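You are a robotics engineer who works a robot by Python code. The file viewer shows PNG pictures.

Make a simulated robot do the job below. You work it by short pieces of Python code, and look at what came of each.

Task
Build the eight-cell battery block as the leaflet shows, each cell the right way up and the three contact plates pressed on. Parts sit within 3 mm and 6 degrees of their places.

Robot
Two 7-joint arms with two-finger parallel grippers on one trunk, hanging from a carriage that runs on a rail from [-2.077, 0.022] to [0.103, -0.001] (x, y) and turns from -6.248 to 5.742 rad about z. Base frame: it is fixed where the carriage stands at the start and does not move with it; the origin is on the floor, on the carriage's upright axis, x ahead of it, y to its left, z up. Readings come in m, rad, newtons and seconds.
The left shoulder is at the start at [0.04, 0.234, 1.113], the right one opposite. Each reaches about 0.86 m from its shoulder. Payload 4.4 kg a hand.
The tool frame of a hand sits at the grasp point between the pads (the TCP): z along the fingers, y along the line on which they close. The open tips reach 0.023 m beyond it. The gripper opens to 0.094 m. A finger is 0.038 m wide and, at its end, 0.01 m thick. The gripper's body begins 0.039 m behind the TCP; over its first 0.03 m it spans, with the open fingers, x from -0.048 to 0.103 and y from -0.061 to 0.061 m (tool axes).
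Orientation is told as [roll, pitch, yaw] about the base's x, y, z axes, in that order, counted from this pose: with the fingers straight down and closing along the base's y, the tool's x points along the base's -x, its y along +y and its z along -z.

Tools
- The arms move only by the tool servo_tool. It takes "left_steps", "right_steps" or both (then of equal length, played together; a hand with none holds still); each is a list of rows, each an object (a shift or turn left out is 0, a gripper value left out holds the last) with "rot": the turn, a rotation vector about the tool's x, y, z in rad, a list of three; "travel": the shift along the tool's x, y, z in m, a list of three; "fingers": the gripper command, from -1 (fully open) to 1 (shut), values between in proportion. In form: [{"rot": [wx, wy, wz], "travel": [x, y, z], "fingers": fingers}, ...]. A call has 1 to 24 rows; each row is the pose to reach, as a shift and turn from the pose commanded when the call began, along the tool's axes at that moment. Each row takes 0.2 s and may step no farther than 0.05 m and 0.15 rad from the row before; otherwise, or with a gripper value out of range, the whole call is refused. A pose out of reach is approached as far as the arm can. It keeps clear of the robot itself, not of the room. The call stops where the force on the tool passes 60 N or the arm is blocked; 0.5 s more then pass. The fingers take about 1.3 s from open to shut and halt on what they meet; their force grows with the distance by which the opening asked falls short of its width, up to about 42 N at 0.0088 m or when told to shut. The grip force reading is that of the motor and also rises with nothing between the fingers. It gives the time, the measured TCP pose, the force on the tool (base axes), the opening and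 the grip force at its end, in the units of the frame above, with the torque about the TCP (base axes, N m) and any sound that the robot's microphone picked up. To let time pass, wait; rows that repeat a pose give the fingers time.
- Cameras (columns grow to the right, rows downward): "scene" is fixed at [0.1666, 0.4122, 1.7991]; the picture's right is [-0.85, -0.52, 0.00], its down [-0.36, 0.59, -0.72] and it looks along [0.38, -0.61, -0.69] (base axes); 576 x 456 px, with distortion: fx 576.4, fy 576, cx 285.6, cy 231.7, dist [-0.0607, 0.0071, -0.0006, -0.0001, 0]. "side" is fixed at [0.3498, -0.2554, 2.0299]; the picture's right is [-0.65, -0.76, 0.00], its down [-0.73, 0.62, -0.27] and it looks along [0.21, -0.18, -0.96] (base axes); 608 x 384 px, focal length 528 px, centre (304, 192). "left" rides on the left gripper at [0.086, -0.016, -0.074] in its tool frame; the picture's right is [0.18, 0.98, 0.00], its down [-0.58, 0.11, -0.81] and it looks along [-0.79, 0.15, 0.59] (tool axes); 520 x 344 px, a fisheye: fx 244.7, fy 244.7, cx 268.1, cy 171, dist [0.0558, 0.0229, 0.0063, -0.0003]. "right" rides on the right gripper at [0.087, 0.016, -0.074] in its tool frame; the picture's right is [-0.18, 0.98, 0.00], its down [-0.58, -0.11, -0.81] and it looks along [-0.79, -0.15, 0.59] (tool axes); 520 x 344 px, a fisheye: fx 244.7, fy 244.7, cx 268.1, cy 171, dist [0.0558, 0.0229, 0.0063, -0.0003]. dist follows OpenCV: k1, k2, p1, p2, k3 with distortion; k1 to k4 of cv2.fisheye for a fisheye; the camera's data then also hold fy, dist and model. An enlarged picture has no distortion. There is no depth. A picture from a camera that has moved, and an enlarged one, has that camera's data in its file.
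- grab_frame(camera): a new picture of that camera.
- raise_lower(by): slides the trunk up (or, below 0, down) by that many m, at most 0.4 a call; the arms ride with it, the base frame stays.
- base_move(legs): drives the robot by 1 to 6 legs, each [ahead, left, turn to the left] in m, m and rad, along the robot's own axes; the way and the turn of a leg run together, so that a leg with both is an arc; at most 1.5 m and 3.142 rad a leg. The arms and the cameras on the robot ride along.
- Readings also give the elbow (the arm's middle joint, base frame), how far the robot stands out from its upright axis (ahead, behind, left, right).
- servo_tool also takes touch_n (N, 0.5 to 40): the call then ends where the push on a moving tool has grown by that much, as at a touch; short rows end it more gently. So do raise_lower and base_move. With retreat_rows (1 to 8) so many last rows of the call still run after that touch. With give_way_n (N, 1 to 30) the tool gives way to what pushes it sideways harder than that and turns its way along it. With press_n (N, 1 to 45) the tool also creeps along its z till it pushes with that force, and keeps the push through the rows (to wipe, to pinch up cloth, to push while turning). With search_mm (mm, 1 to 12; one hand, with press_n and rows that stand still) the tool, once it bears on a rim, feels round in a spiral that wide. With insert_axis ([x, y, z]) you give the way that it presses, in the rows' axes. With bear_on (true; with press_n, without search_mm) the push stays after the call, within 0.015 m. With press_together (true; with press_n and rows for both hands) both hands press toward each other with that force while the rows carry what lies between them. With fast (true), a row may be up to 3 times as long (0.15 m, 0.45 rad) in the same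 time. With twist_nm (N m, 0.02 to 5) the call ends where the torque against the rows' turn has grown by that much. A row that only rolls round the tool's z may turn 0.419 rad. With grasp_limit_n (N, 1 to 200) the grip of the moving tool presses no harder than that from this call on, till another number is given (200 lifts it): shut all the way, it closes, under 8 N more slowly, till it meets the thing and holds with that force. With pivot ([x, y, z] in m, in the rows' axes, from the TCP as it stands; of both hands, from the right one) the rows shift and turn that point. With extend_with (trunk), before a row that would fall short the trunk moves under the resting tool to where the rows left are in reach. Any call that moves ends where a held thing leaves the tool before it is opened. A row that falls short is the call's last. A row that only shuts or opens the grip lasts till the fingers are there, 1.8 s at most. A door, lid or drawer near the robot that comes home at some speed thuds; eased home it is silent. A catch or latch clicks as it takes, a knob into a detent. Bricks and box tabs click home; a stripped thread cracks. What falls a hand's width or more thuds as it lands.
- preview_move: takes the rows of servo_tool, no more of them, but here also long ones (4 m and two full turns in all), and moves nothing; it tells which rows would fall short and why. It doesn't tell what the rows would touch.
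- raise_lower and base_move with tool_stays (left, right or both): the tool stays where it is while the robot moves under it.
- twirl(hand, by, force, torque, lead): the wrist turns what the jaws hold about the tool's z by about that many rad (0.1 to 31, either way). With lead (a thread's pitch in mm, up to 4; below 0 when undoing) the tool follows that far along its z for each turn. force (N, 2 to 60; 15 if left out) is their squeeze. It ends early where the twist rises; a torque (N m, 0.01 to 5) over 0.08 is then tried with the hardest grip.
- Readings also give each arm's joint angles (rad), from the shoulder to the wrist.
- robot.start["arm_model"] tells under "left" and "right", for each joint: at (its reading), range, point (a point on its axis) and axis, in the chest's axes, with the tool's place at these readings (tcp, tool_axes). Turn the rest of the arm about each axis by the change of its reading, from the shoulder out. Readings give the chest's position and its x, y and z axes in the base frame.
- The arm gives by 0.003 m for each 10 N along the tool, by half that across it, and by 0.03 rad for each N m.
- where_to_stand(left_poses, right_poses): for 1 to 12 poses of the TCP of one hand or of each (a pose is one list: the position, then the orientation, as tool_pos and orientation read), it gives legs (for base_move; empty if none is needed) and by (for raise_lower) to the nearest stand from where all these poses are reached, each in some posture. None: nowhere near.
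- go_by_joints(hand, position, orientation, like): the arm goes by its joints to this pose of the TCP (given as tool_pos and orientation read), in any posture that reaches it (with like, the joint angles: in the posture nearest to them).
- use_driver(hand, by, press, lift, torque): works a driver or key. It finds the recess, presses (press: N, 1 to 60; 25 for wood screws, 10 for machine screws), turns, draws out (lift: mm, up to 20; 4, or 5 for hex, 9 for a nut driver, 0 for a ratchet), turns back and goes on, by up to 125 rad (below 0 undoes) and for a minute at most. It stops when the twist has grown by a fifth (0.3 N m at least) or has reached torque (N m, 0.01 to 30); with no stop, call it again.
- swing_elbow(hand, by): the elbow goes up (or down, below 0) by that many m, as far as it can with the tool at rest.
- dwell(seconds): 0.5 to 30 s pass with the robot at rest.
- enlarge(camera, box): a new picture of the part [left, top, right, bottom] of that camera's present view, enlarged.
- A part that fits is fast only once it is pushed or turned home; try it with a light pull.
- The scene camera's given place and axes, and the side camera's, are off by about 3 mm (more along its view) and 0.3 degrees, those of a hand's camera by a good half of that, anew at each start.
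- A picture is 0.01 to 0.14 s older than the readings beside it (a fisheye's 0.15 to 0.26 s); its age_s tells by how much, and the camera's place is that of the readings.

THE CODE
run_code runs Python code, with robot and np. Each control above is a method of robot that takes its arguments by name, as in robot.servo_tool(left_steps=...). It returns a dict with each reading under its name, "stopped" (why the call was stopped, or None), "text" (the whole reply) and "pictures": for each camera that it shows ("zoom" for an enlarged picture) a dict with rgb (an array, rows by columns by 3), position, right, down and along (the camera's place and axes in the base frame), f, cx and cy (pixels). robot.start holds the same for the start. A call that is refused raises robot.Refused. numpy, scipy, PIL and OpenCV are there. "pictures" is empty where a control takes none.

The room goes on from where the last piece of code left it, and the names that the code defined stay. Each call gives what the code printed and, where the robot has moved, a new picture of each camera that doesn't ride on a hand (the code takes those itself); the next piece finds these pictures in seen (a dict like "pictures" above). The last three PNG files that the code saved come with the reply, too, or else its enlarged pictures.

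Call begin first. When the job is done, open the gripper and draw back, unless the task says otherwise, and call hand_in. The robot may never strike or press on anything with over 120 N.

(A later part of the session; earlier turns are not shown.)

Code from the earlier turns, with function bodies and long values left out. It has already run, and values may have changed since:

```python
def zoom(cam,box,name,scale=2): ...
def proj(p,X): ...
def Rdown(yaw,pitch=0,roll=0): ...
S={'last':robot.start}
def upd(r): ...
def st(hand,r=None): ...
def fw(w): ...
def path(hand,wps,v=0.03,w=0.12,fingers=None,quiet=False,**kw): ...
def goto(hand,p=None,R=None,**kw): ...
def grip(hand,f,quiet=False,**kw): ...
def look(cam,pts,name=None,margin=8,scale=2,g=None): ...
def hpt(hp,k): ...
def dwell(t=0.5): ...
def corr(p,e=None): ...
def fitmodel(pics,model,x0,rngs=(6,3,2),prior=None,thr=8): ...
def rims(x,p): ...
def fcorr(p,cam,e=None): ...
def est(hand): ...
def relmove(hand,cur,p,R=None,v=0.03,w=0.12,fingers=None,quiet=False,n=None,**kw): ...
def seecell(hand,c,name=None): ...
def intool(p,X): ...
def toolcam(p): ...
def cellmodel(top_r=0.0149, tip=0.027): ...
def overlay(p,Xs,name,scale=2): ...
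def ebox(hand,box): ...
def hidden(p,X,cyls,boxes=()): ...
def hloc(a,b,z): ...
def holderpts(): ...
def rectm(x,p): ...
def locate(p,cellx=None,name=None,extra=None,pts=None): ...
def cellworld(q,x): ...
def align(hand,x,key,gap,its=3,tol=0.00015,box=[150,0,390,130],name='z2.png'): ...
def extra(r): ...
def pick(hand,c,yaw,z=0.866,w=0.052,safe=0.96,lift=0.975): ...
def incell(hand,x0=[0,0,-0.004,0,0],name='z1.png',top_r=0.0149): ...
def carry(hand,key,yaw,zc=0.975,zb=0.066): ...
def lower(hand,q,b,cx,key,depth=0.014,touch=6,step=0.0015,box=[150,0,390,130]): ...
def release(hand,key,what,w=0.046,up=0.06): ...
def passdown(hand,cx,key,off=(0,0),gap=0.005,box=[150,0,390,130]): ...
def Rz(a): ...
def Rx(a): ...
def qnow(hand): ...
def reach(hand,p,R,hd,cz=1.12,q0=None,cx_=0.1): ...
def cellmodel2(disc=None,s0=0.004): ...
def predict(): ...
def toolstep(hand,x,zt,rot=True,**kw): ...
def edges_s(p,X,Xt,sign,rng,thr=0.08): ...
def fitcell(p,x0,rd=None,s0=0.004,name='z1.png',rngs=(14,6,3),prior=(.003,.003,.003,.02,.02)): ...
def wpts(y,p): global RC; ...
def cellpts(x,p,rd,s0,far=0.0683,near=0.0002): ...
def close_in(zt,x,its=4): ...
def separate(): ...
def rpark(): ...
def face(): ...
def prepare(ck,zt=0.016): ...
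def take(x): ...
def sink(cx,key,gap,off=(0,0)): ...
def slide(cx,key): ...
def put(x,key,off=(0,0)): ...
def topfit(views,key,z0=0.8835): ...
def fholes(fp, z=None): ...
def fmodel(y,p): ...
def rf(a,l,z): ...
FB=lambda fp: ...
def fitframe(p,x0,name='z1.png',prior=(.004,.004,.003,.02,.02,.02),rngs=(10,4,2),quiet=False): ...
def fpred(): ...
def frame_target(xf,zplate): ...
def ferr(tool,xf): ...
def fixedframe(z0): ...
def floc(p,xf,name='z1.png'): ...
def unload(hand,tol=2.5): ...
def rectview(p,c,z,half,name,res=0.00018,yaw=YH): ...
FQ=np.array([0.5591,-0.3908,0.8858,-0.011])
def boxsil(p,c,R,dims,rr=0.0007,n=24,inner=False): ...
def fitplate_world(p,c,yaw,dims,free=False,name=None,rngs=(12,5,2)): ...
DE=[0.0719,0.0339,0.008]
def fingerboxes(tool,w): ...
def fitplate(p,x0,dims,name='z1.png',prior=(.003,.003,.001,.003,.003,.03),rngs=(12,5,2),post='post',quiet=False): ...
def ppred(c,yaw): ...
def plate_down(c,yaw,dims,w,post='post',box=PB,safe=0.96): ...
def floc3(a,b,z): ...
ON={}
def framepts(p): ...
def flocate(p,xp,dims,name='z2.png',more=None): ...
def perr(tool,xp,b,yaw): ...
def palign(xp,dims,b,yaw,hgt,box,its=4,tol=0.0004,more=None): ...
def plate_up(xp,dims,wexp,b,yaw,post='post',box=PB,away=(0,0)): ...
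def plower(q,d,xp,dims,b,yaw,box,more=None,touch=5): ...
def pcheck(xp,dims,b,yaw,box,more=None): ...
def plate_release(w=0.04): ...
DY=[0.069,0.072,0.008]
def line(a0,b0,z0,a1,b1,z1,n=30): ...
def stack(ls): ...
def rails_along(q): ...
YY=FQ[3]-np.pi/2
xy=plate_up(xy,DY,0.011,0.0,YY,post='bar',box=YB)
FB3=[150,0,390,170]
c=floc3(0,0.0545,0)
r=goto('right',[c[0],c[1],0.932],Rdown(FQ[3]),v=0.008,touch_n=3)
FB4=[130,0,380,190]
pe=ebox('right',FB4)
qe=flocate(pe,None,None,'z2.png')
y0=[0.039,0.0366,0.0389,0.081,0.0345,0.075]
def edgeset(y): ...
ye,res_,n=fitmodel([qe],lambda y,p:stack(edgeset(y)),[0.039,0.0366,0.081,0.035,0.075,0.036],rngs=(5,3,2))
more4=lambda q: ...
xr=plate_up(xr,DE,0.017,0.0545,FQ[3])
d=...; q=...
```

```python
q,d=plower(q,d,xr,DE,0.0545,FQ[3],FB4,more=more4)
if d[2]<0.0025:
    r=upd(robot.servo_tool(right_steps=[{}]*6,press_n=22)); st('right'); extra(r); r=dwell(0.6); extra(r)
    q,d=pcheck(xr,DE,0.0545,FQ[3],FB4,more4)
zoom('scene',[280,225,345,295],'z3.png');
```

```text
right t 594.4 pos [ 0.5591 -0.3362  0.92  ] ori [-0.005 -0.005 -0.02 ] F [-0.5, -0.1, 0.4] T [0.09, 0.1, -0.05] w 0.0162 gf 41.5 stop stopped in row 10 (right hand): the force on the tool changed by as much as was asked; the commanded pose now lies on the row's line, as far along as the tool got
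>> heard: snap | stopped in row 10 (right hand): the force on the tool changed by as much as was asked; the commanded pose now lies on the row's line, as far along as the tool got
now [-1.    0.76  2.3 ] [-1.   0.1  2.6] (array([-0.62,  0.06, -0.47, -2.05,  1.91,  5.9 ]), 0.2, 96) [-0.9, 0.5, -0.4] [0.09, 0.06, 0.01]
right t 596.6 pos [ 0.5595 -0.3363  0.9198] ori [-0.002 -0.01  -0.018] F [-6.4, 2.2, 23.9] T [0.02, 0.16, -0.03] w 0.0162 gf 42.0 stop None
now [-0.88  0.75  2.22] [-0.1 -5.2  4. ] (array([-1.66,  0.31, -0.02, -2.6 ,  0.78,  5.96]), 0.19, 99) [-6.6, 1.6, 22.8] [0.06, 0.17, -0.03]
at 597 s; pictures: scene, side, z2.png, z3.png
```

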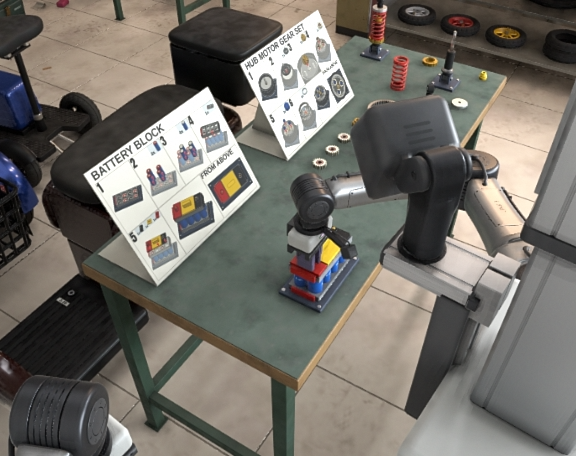

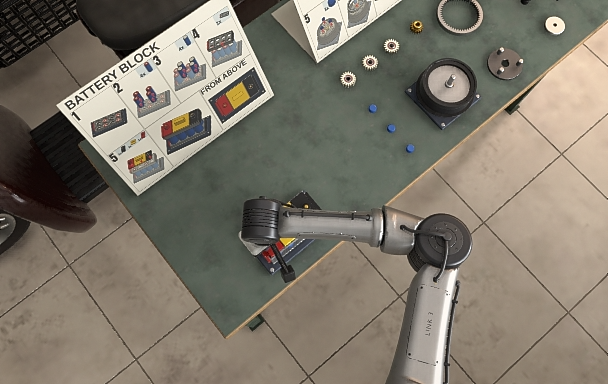

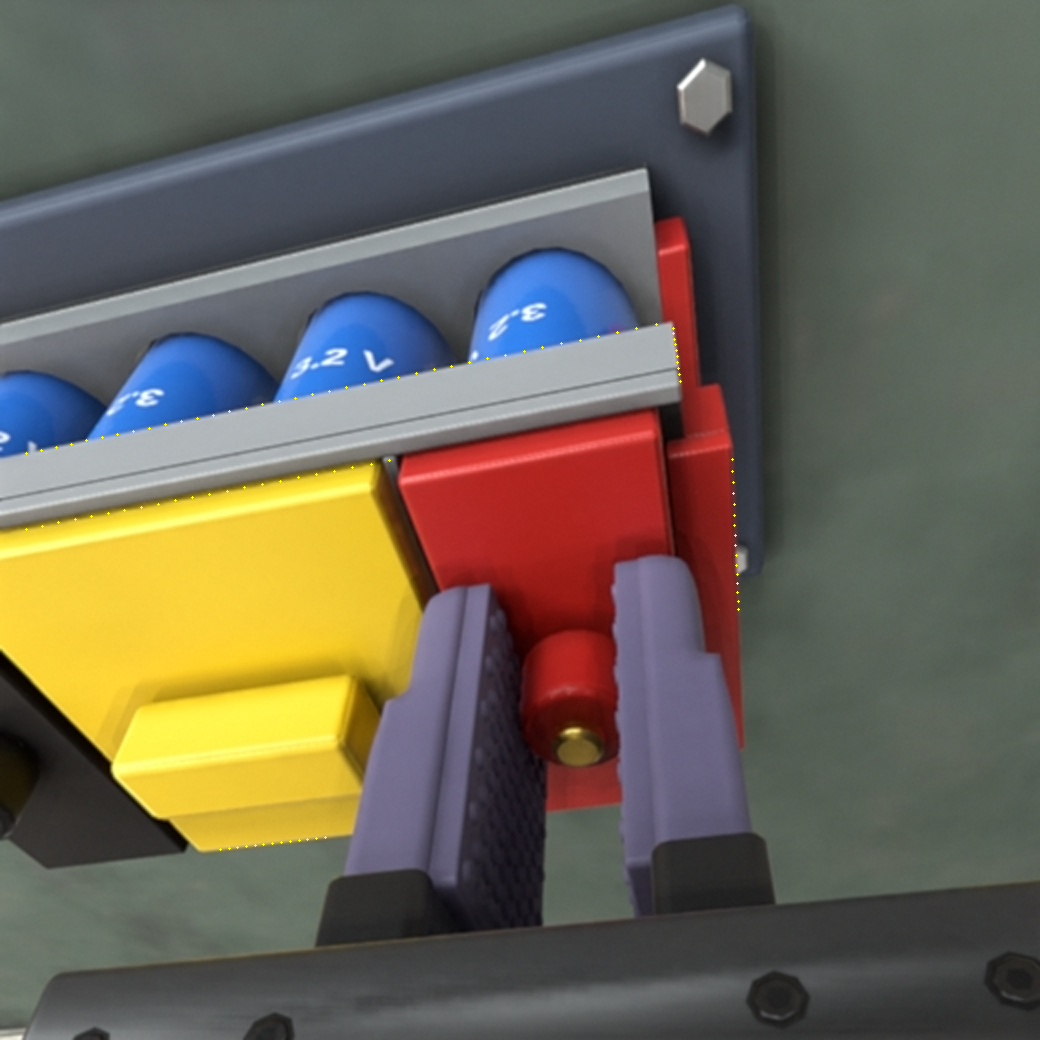

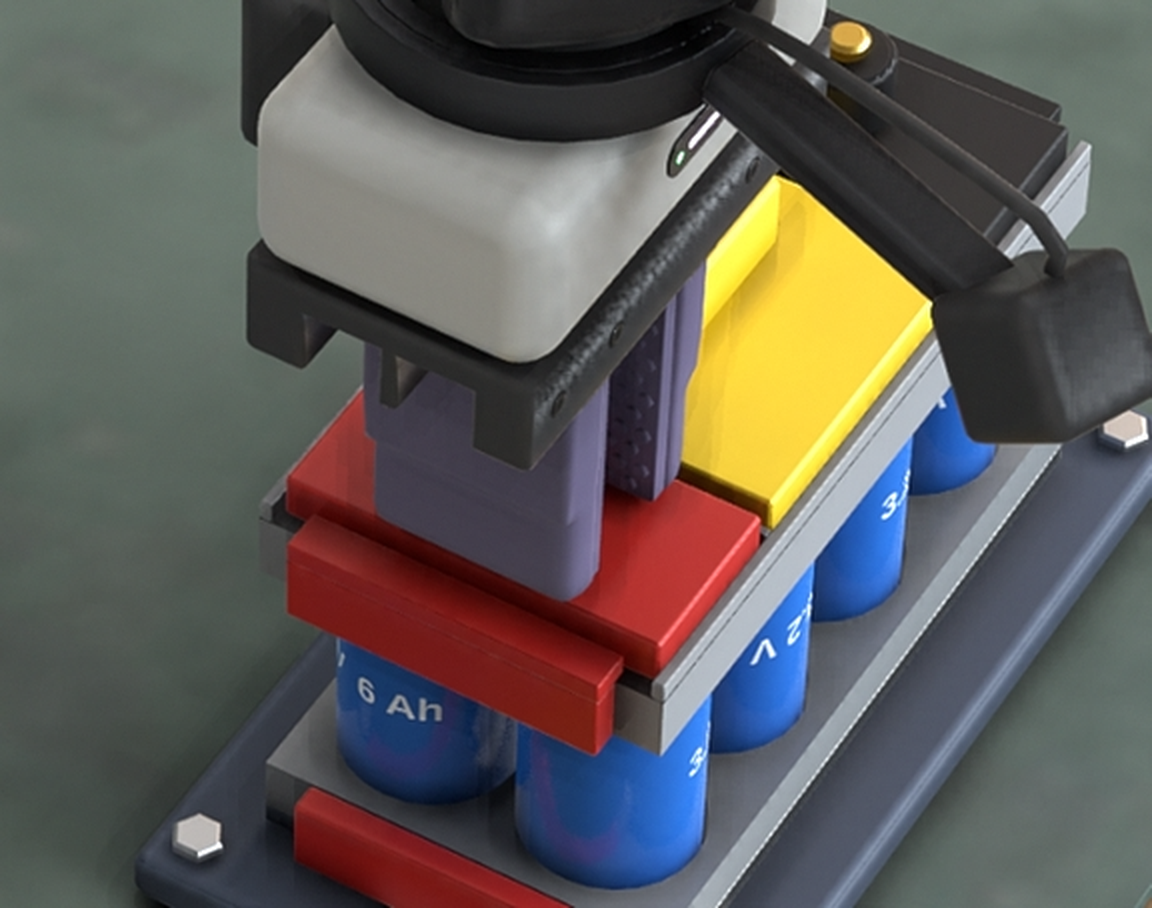

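```python
plate_release(0.026); ON['red']=1
goto('right',[0.545,-0.36,0.985],Rdown(0),fingers=-1,quiet=True)
FI=[]
BB=[hloc(a,b,z) for a in(-.045,.045) for b in(-.088,.088) for z in (0.81,0.915)]
for p_,yaw in [([0.53,-0.39,1.0],0.0),([0.44,-0.39,0.93],0.0),([0.64,-0.39,1.0],2.4)]:
    if yaw>1: goto('right',[0.46,-0.39,1.0],None,quiet=True)
    r=goto('right',p_,Rdown(yaw)); extra(r); dwell(0.8)
    FI.append(corr(look('right',BB,'z%d.png'%(len(FI)+1))))
```

```text
right t 599.5 pos [ 0.5594 -0.3363  0.9199] ori [-0.003 -0.009 -0.018] F [-0.3, 0.0, 1.7] T [0.11, -0.07, -0.01] w 0.0162 gf 41.8 stop None
right t 602.2 pos [ 0.5601 -0.3347  0.9699] ori [-0.003 -0.009 -0.018] F [-0.3, -0.1, 0.2] T [0.0, 0.0, -0.01] w 0.0262 gf 0.0 stop None
right t 604.2 pos [ 0.5293 -0.3877  1.0007] ori [-0.001 -0.001  0.001] F [-0.3, 0.7, 0.0] T [0.0, -0.02, -0.01] w 0.0939 gf 0.1 stop None
right t 606.2 pos [ 0.4386 -0.3921  0.9294] ori [-0.001 -0.001  0.002] F [-0.5, -0.2, -0.7] T [-0.01, 0.02, 0.0] w 0.0939 gf 0.1 stop None
right t 612.4 pos [ 0.6439 -0.3878  1.    ] ori [ 0.004 -0.003  2.398] F [0.3, 0.4, 0.6] T [0.03, 0.02, -0.02] w 0.0939 gf 0.1 stop None
at 613 s; pictures: scene, side, z1.png, z2.png, z3.png
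```

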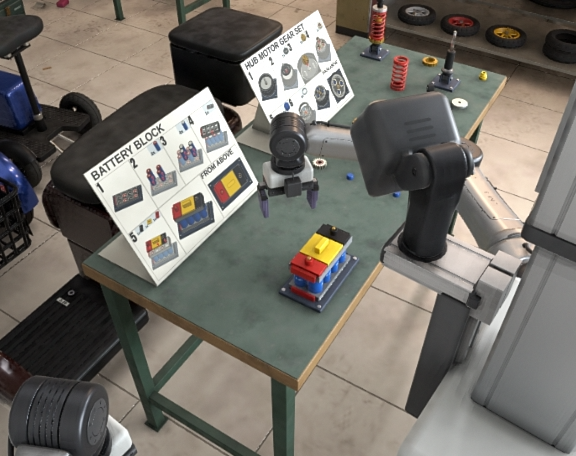

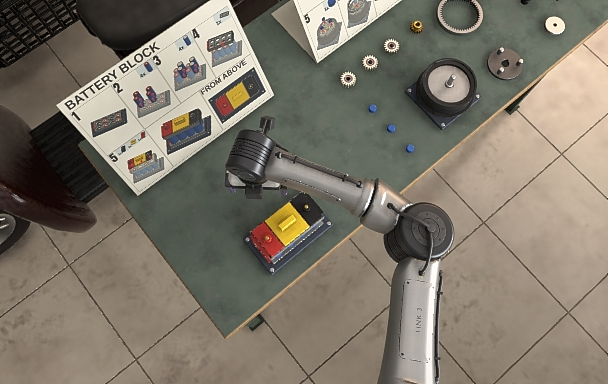

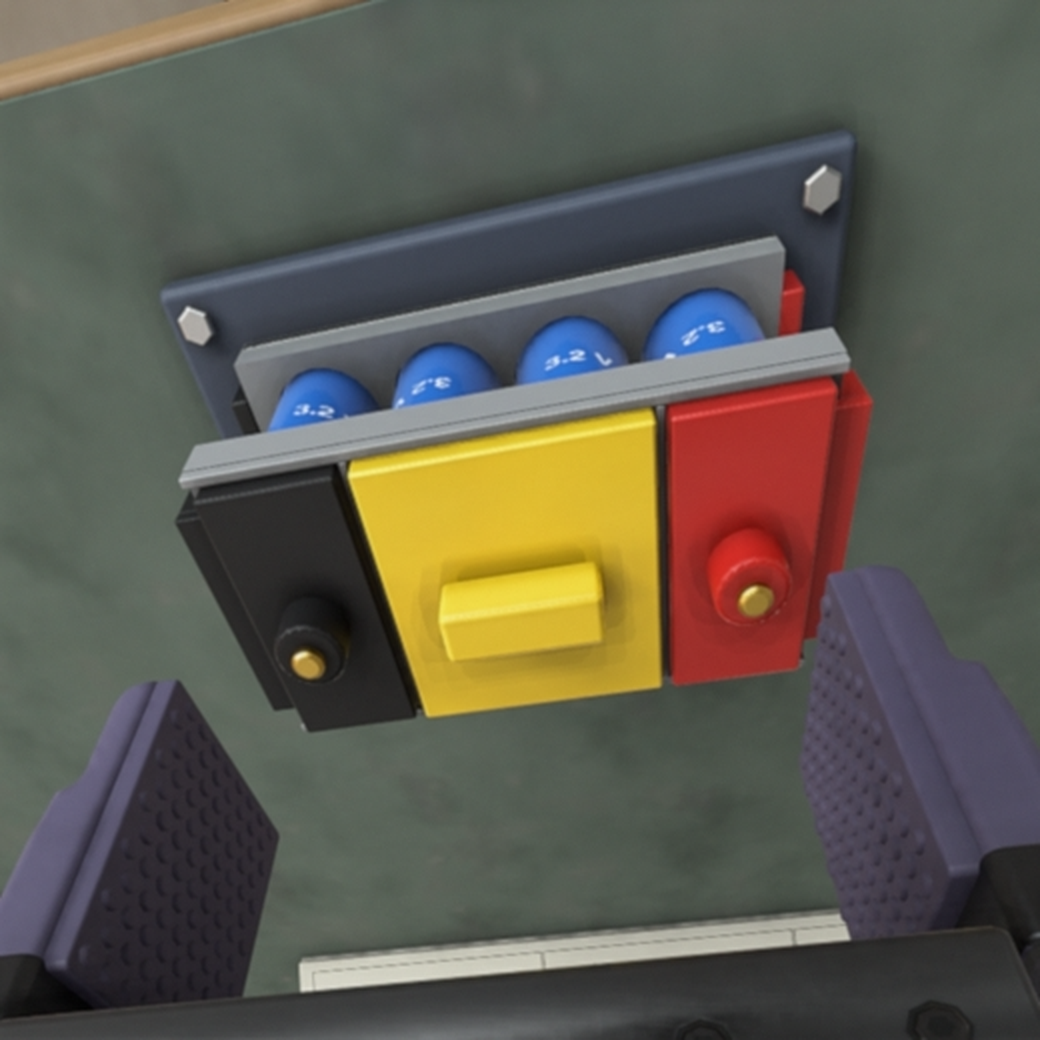

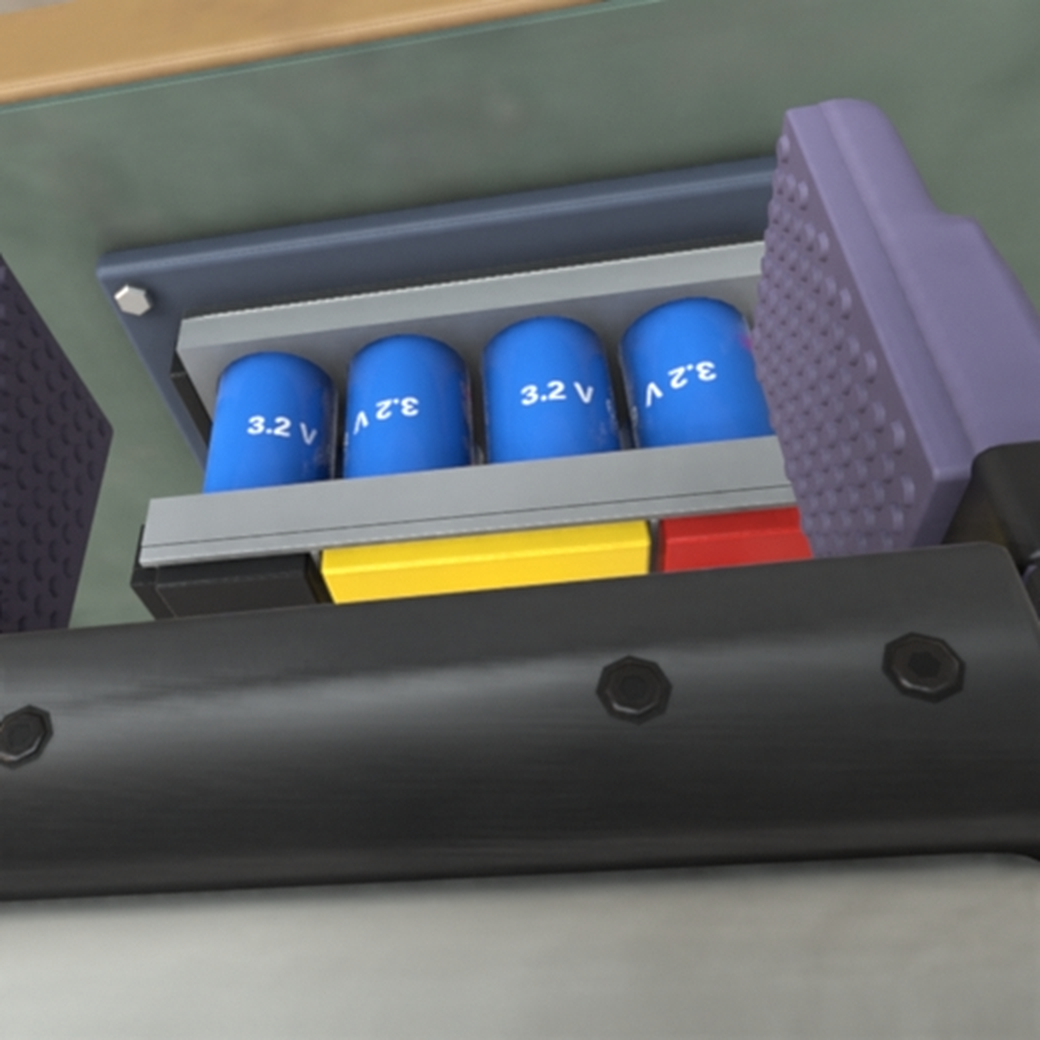

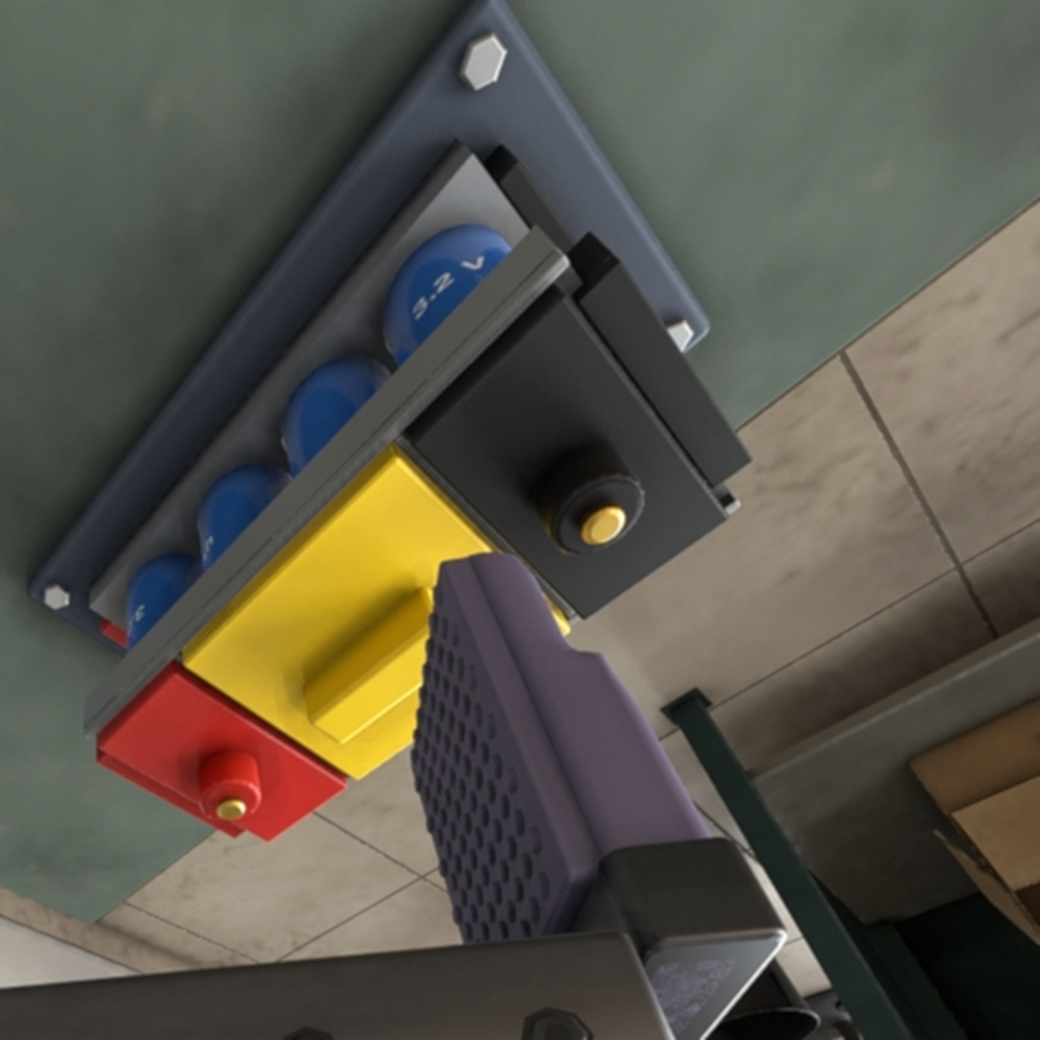

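```python
grip('left',-1)
path('right',[([0.64,-0.39,1.10],Rdown(1.2)),([0.42,-0.40,1.12],Rdown(0))])
dwell(2)
st('right'); st('left')
zoom('scene',[270,210,370,315],'z1.png')
zoom('side',[235,185,345,280],'z2.png')
```

```text
left t 614.2 pos [0.4929 0.2943 1.1284] ori [ 0.003  0.    -0.099] F [-0.1, -1.5, -0.3] T [-0.01, -0.01, -0.02] w 0.0941 gf 0.2 stop None
right t 618.7 pos [ 0.4197 -0.4019  1.1192] ori [ 0.    -0.005  0.   ] F [-0.4, 0.0, 1.2] T [0.01, 0.01, -0.01] w 0.0939 gf 0.0 stop None
right t 620.7 pos [ 0.4194 -0.4021  1.1187] ori [-0.001 -0.002  0.003] F [0.0, -0.2, 0.9] T [0.03, -0.03, -0.01] w 0.0939 gf 0.0 stop None
left t 620.7 pos [0.4929 0.2943 1.1284] ori [ 0.003  0.    -0.099] F [-0.1, -0.6, 0.0] T [-0.02, 0.0, 0.03] w 0.0941 gf 0.1 stop None
at 621 s; pictures: scene, side, z1.png, z2.png
```

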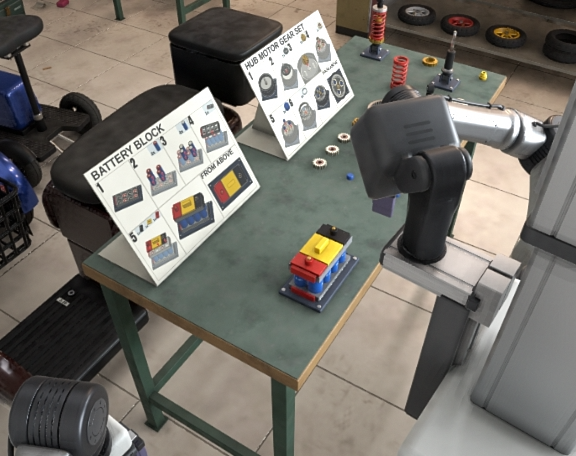

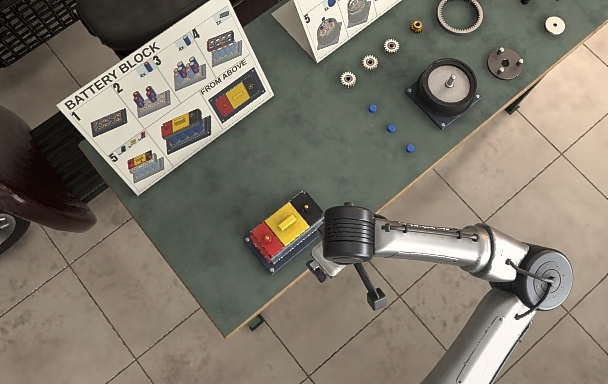

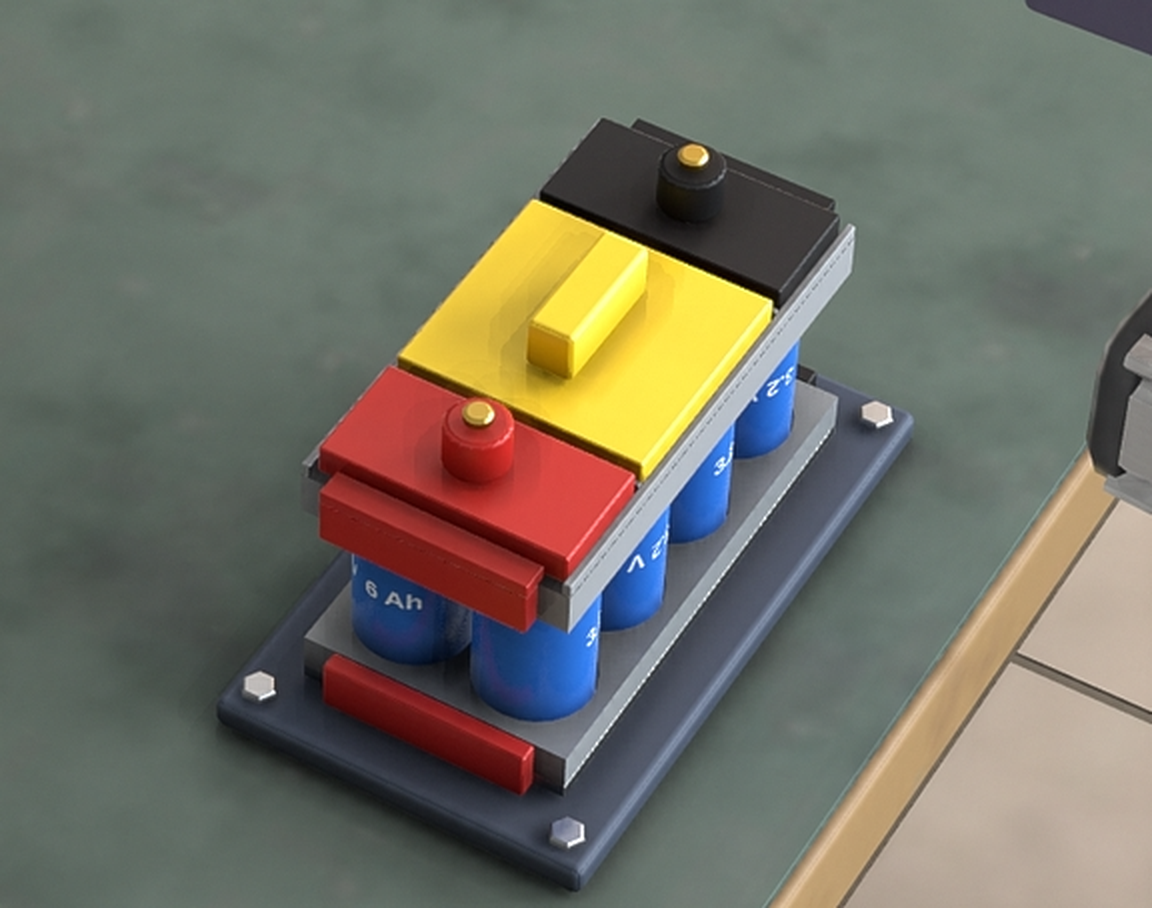

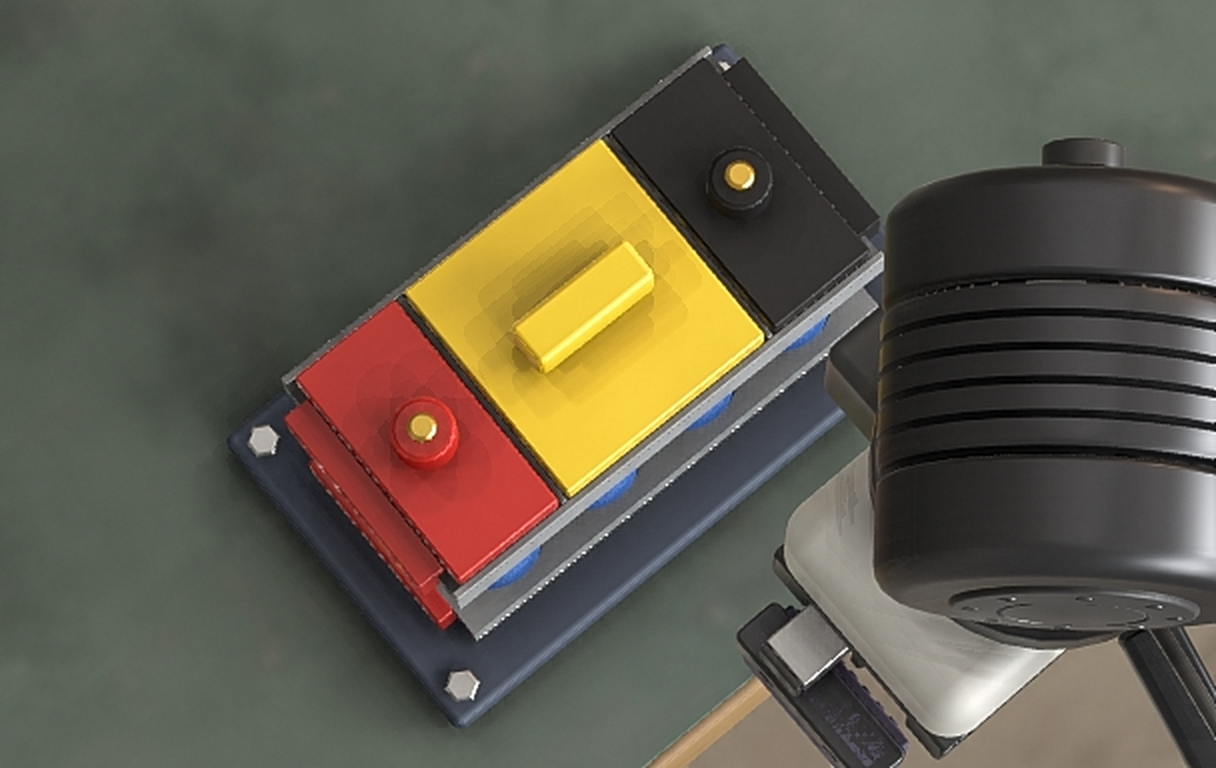

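```python
zoom('scene',[85,85,265,290],'z3.png')
zoom('side',[55,0,280,200],'z4.png')
```

```text
at 621 s; pictures: z3.png, z4.png
```

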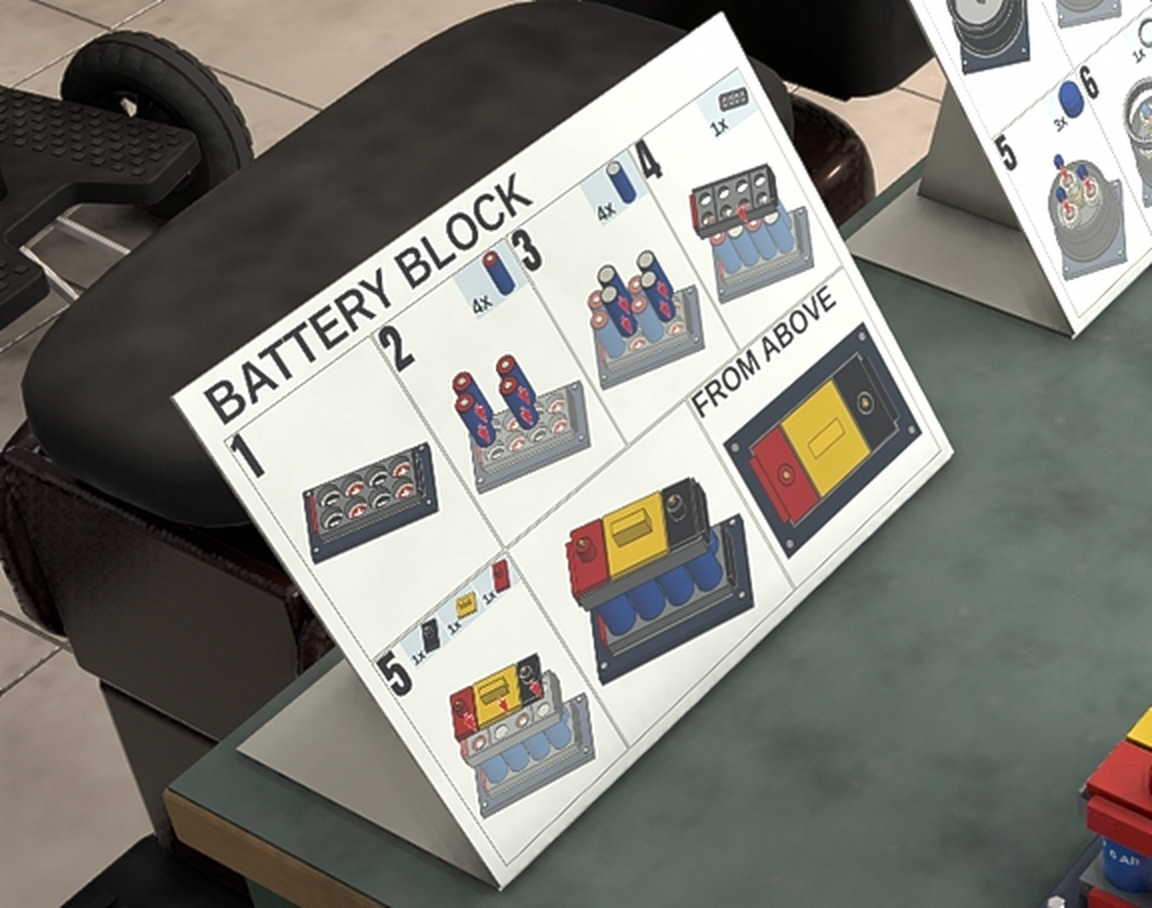

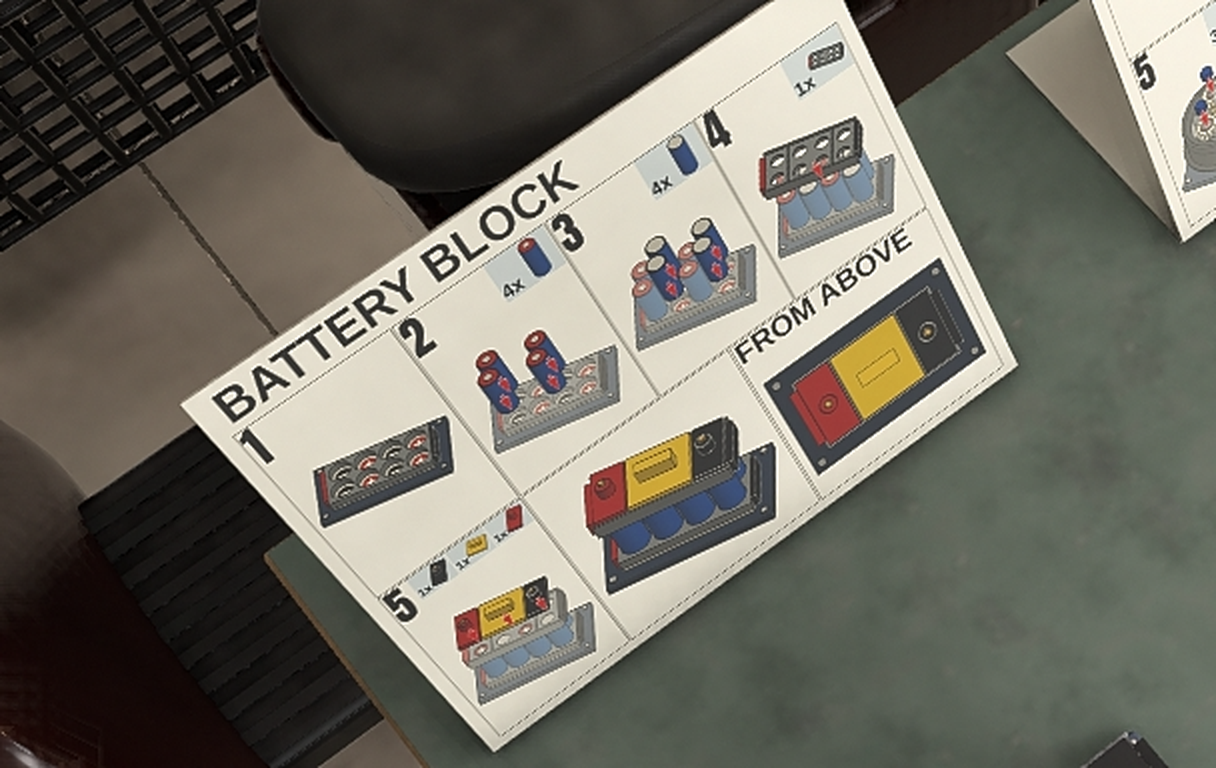

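Request:
hand_in()

```text
Handed in.
```

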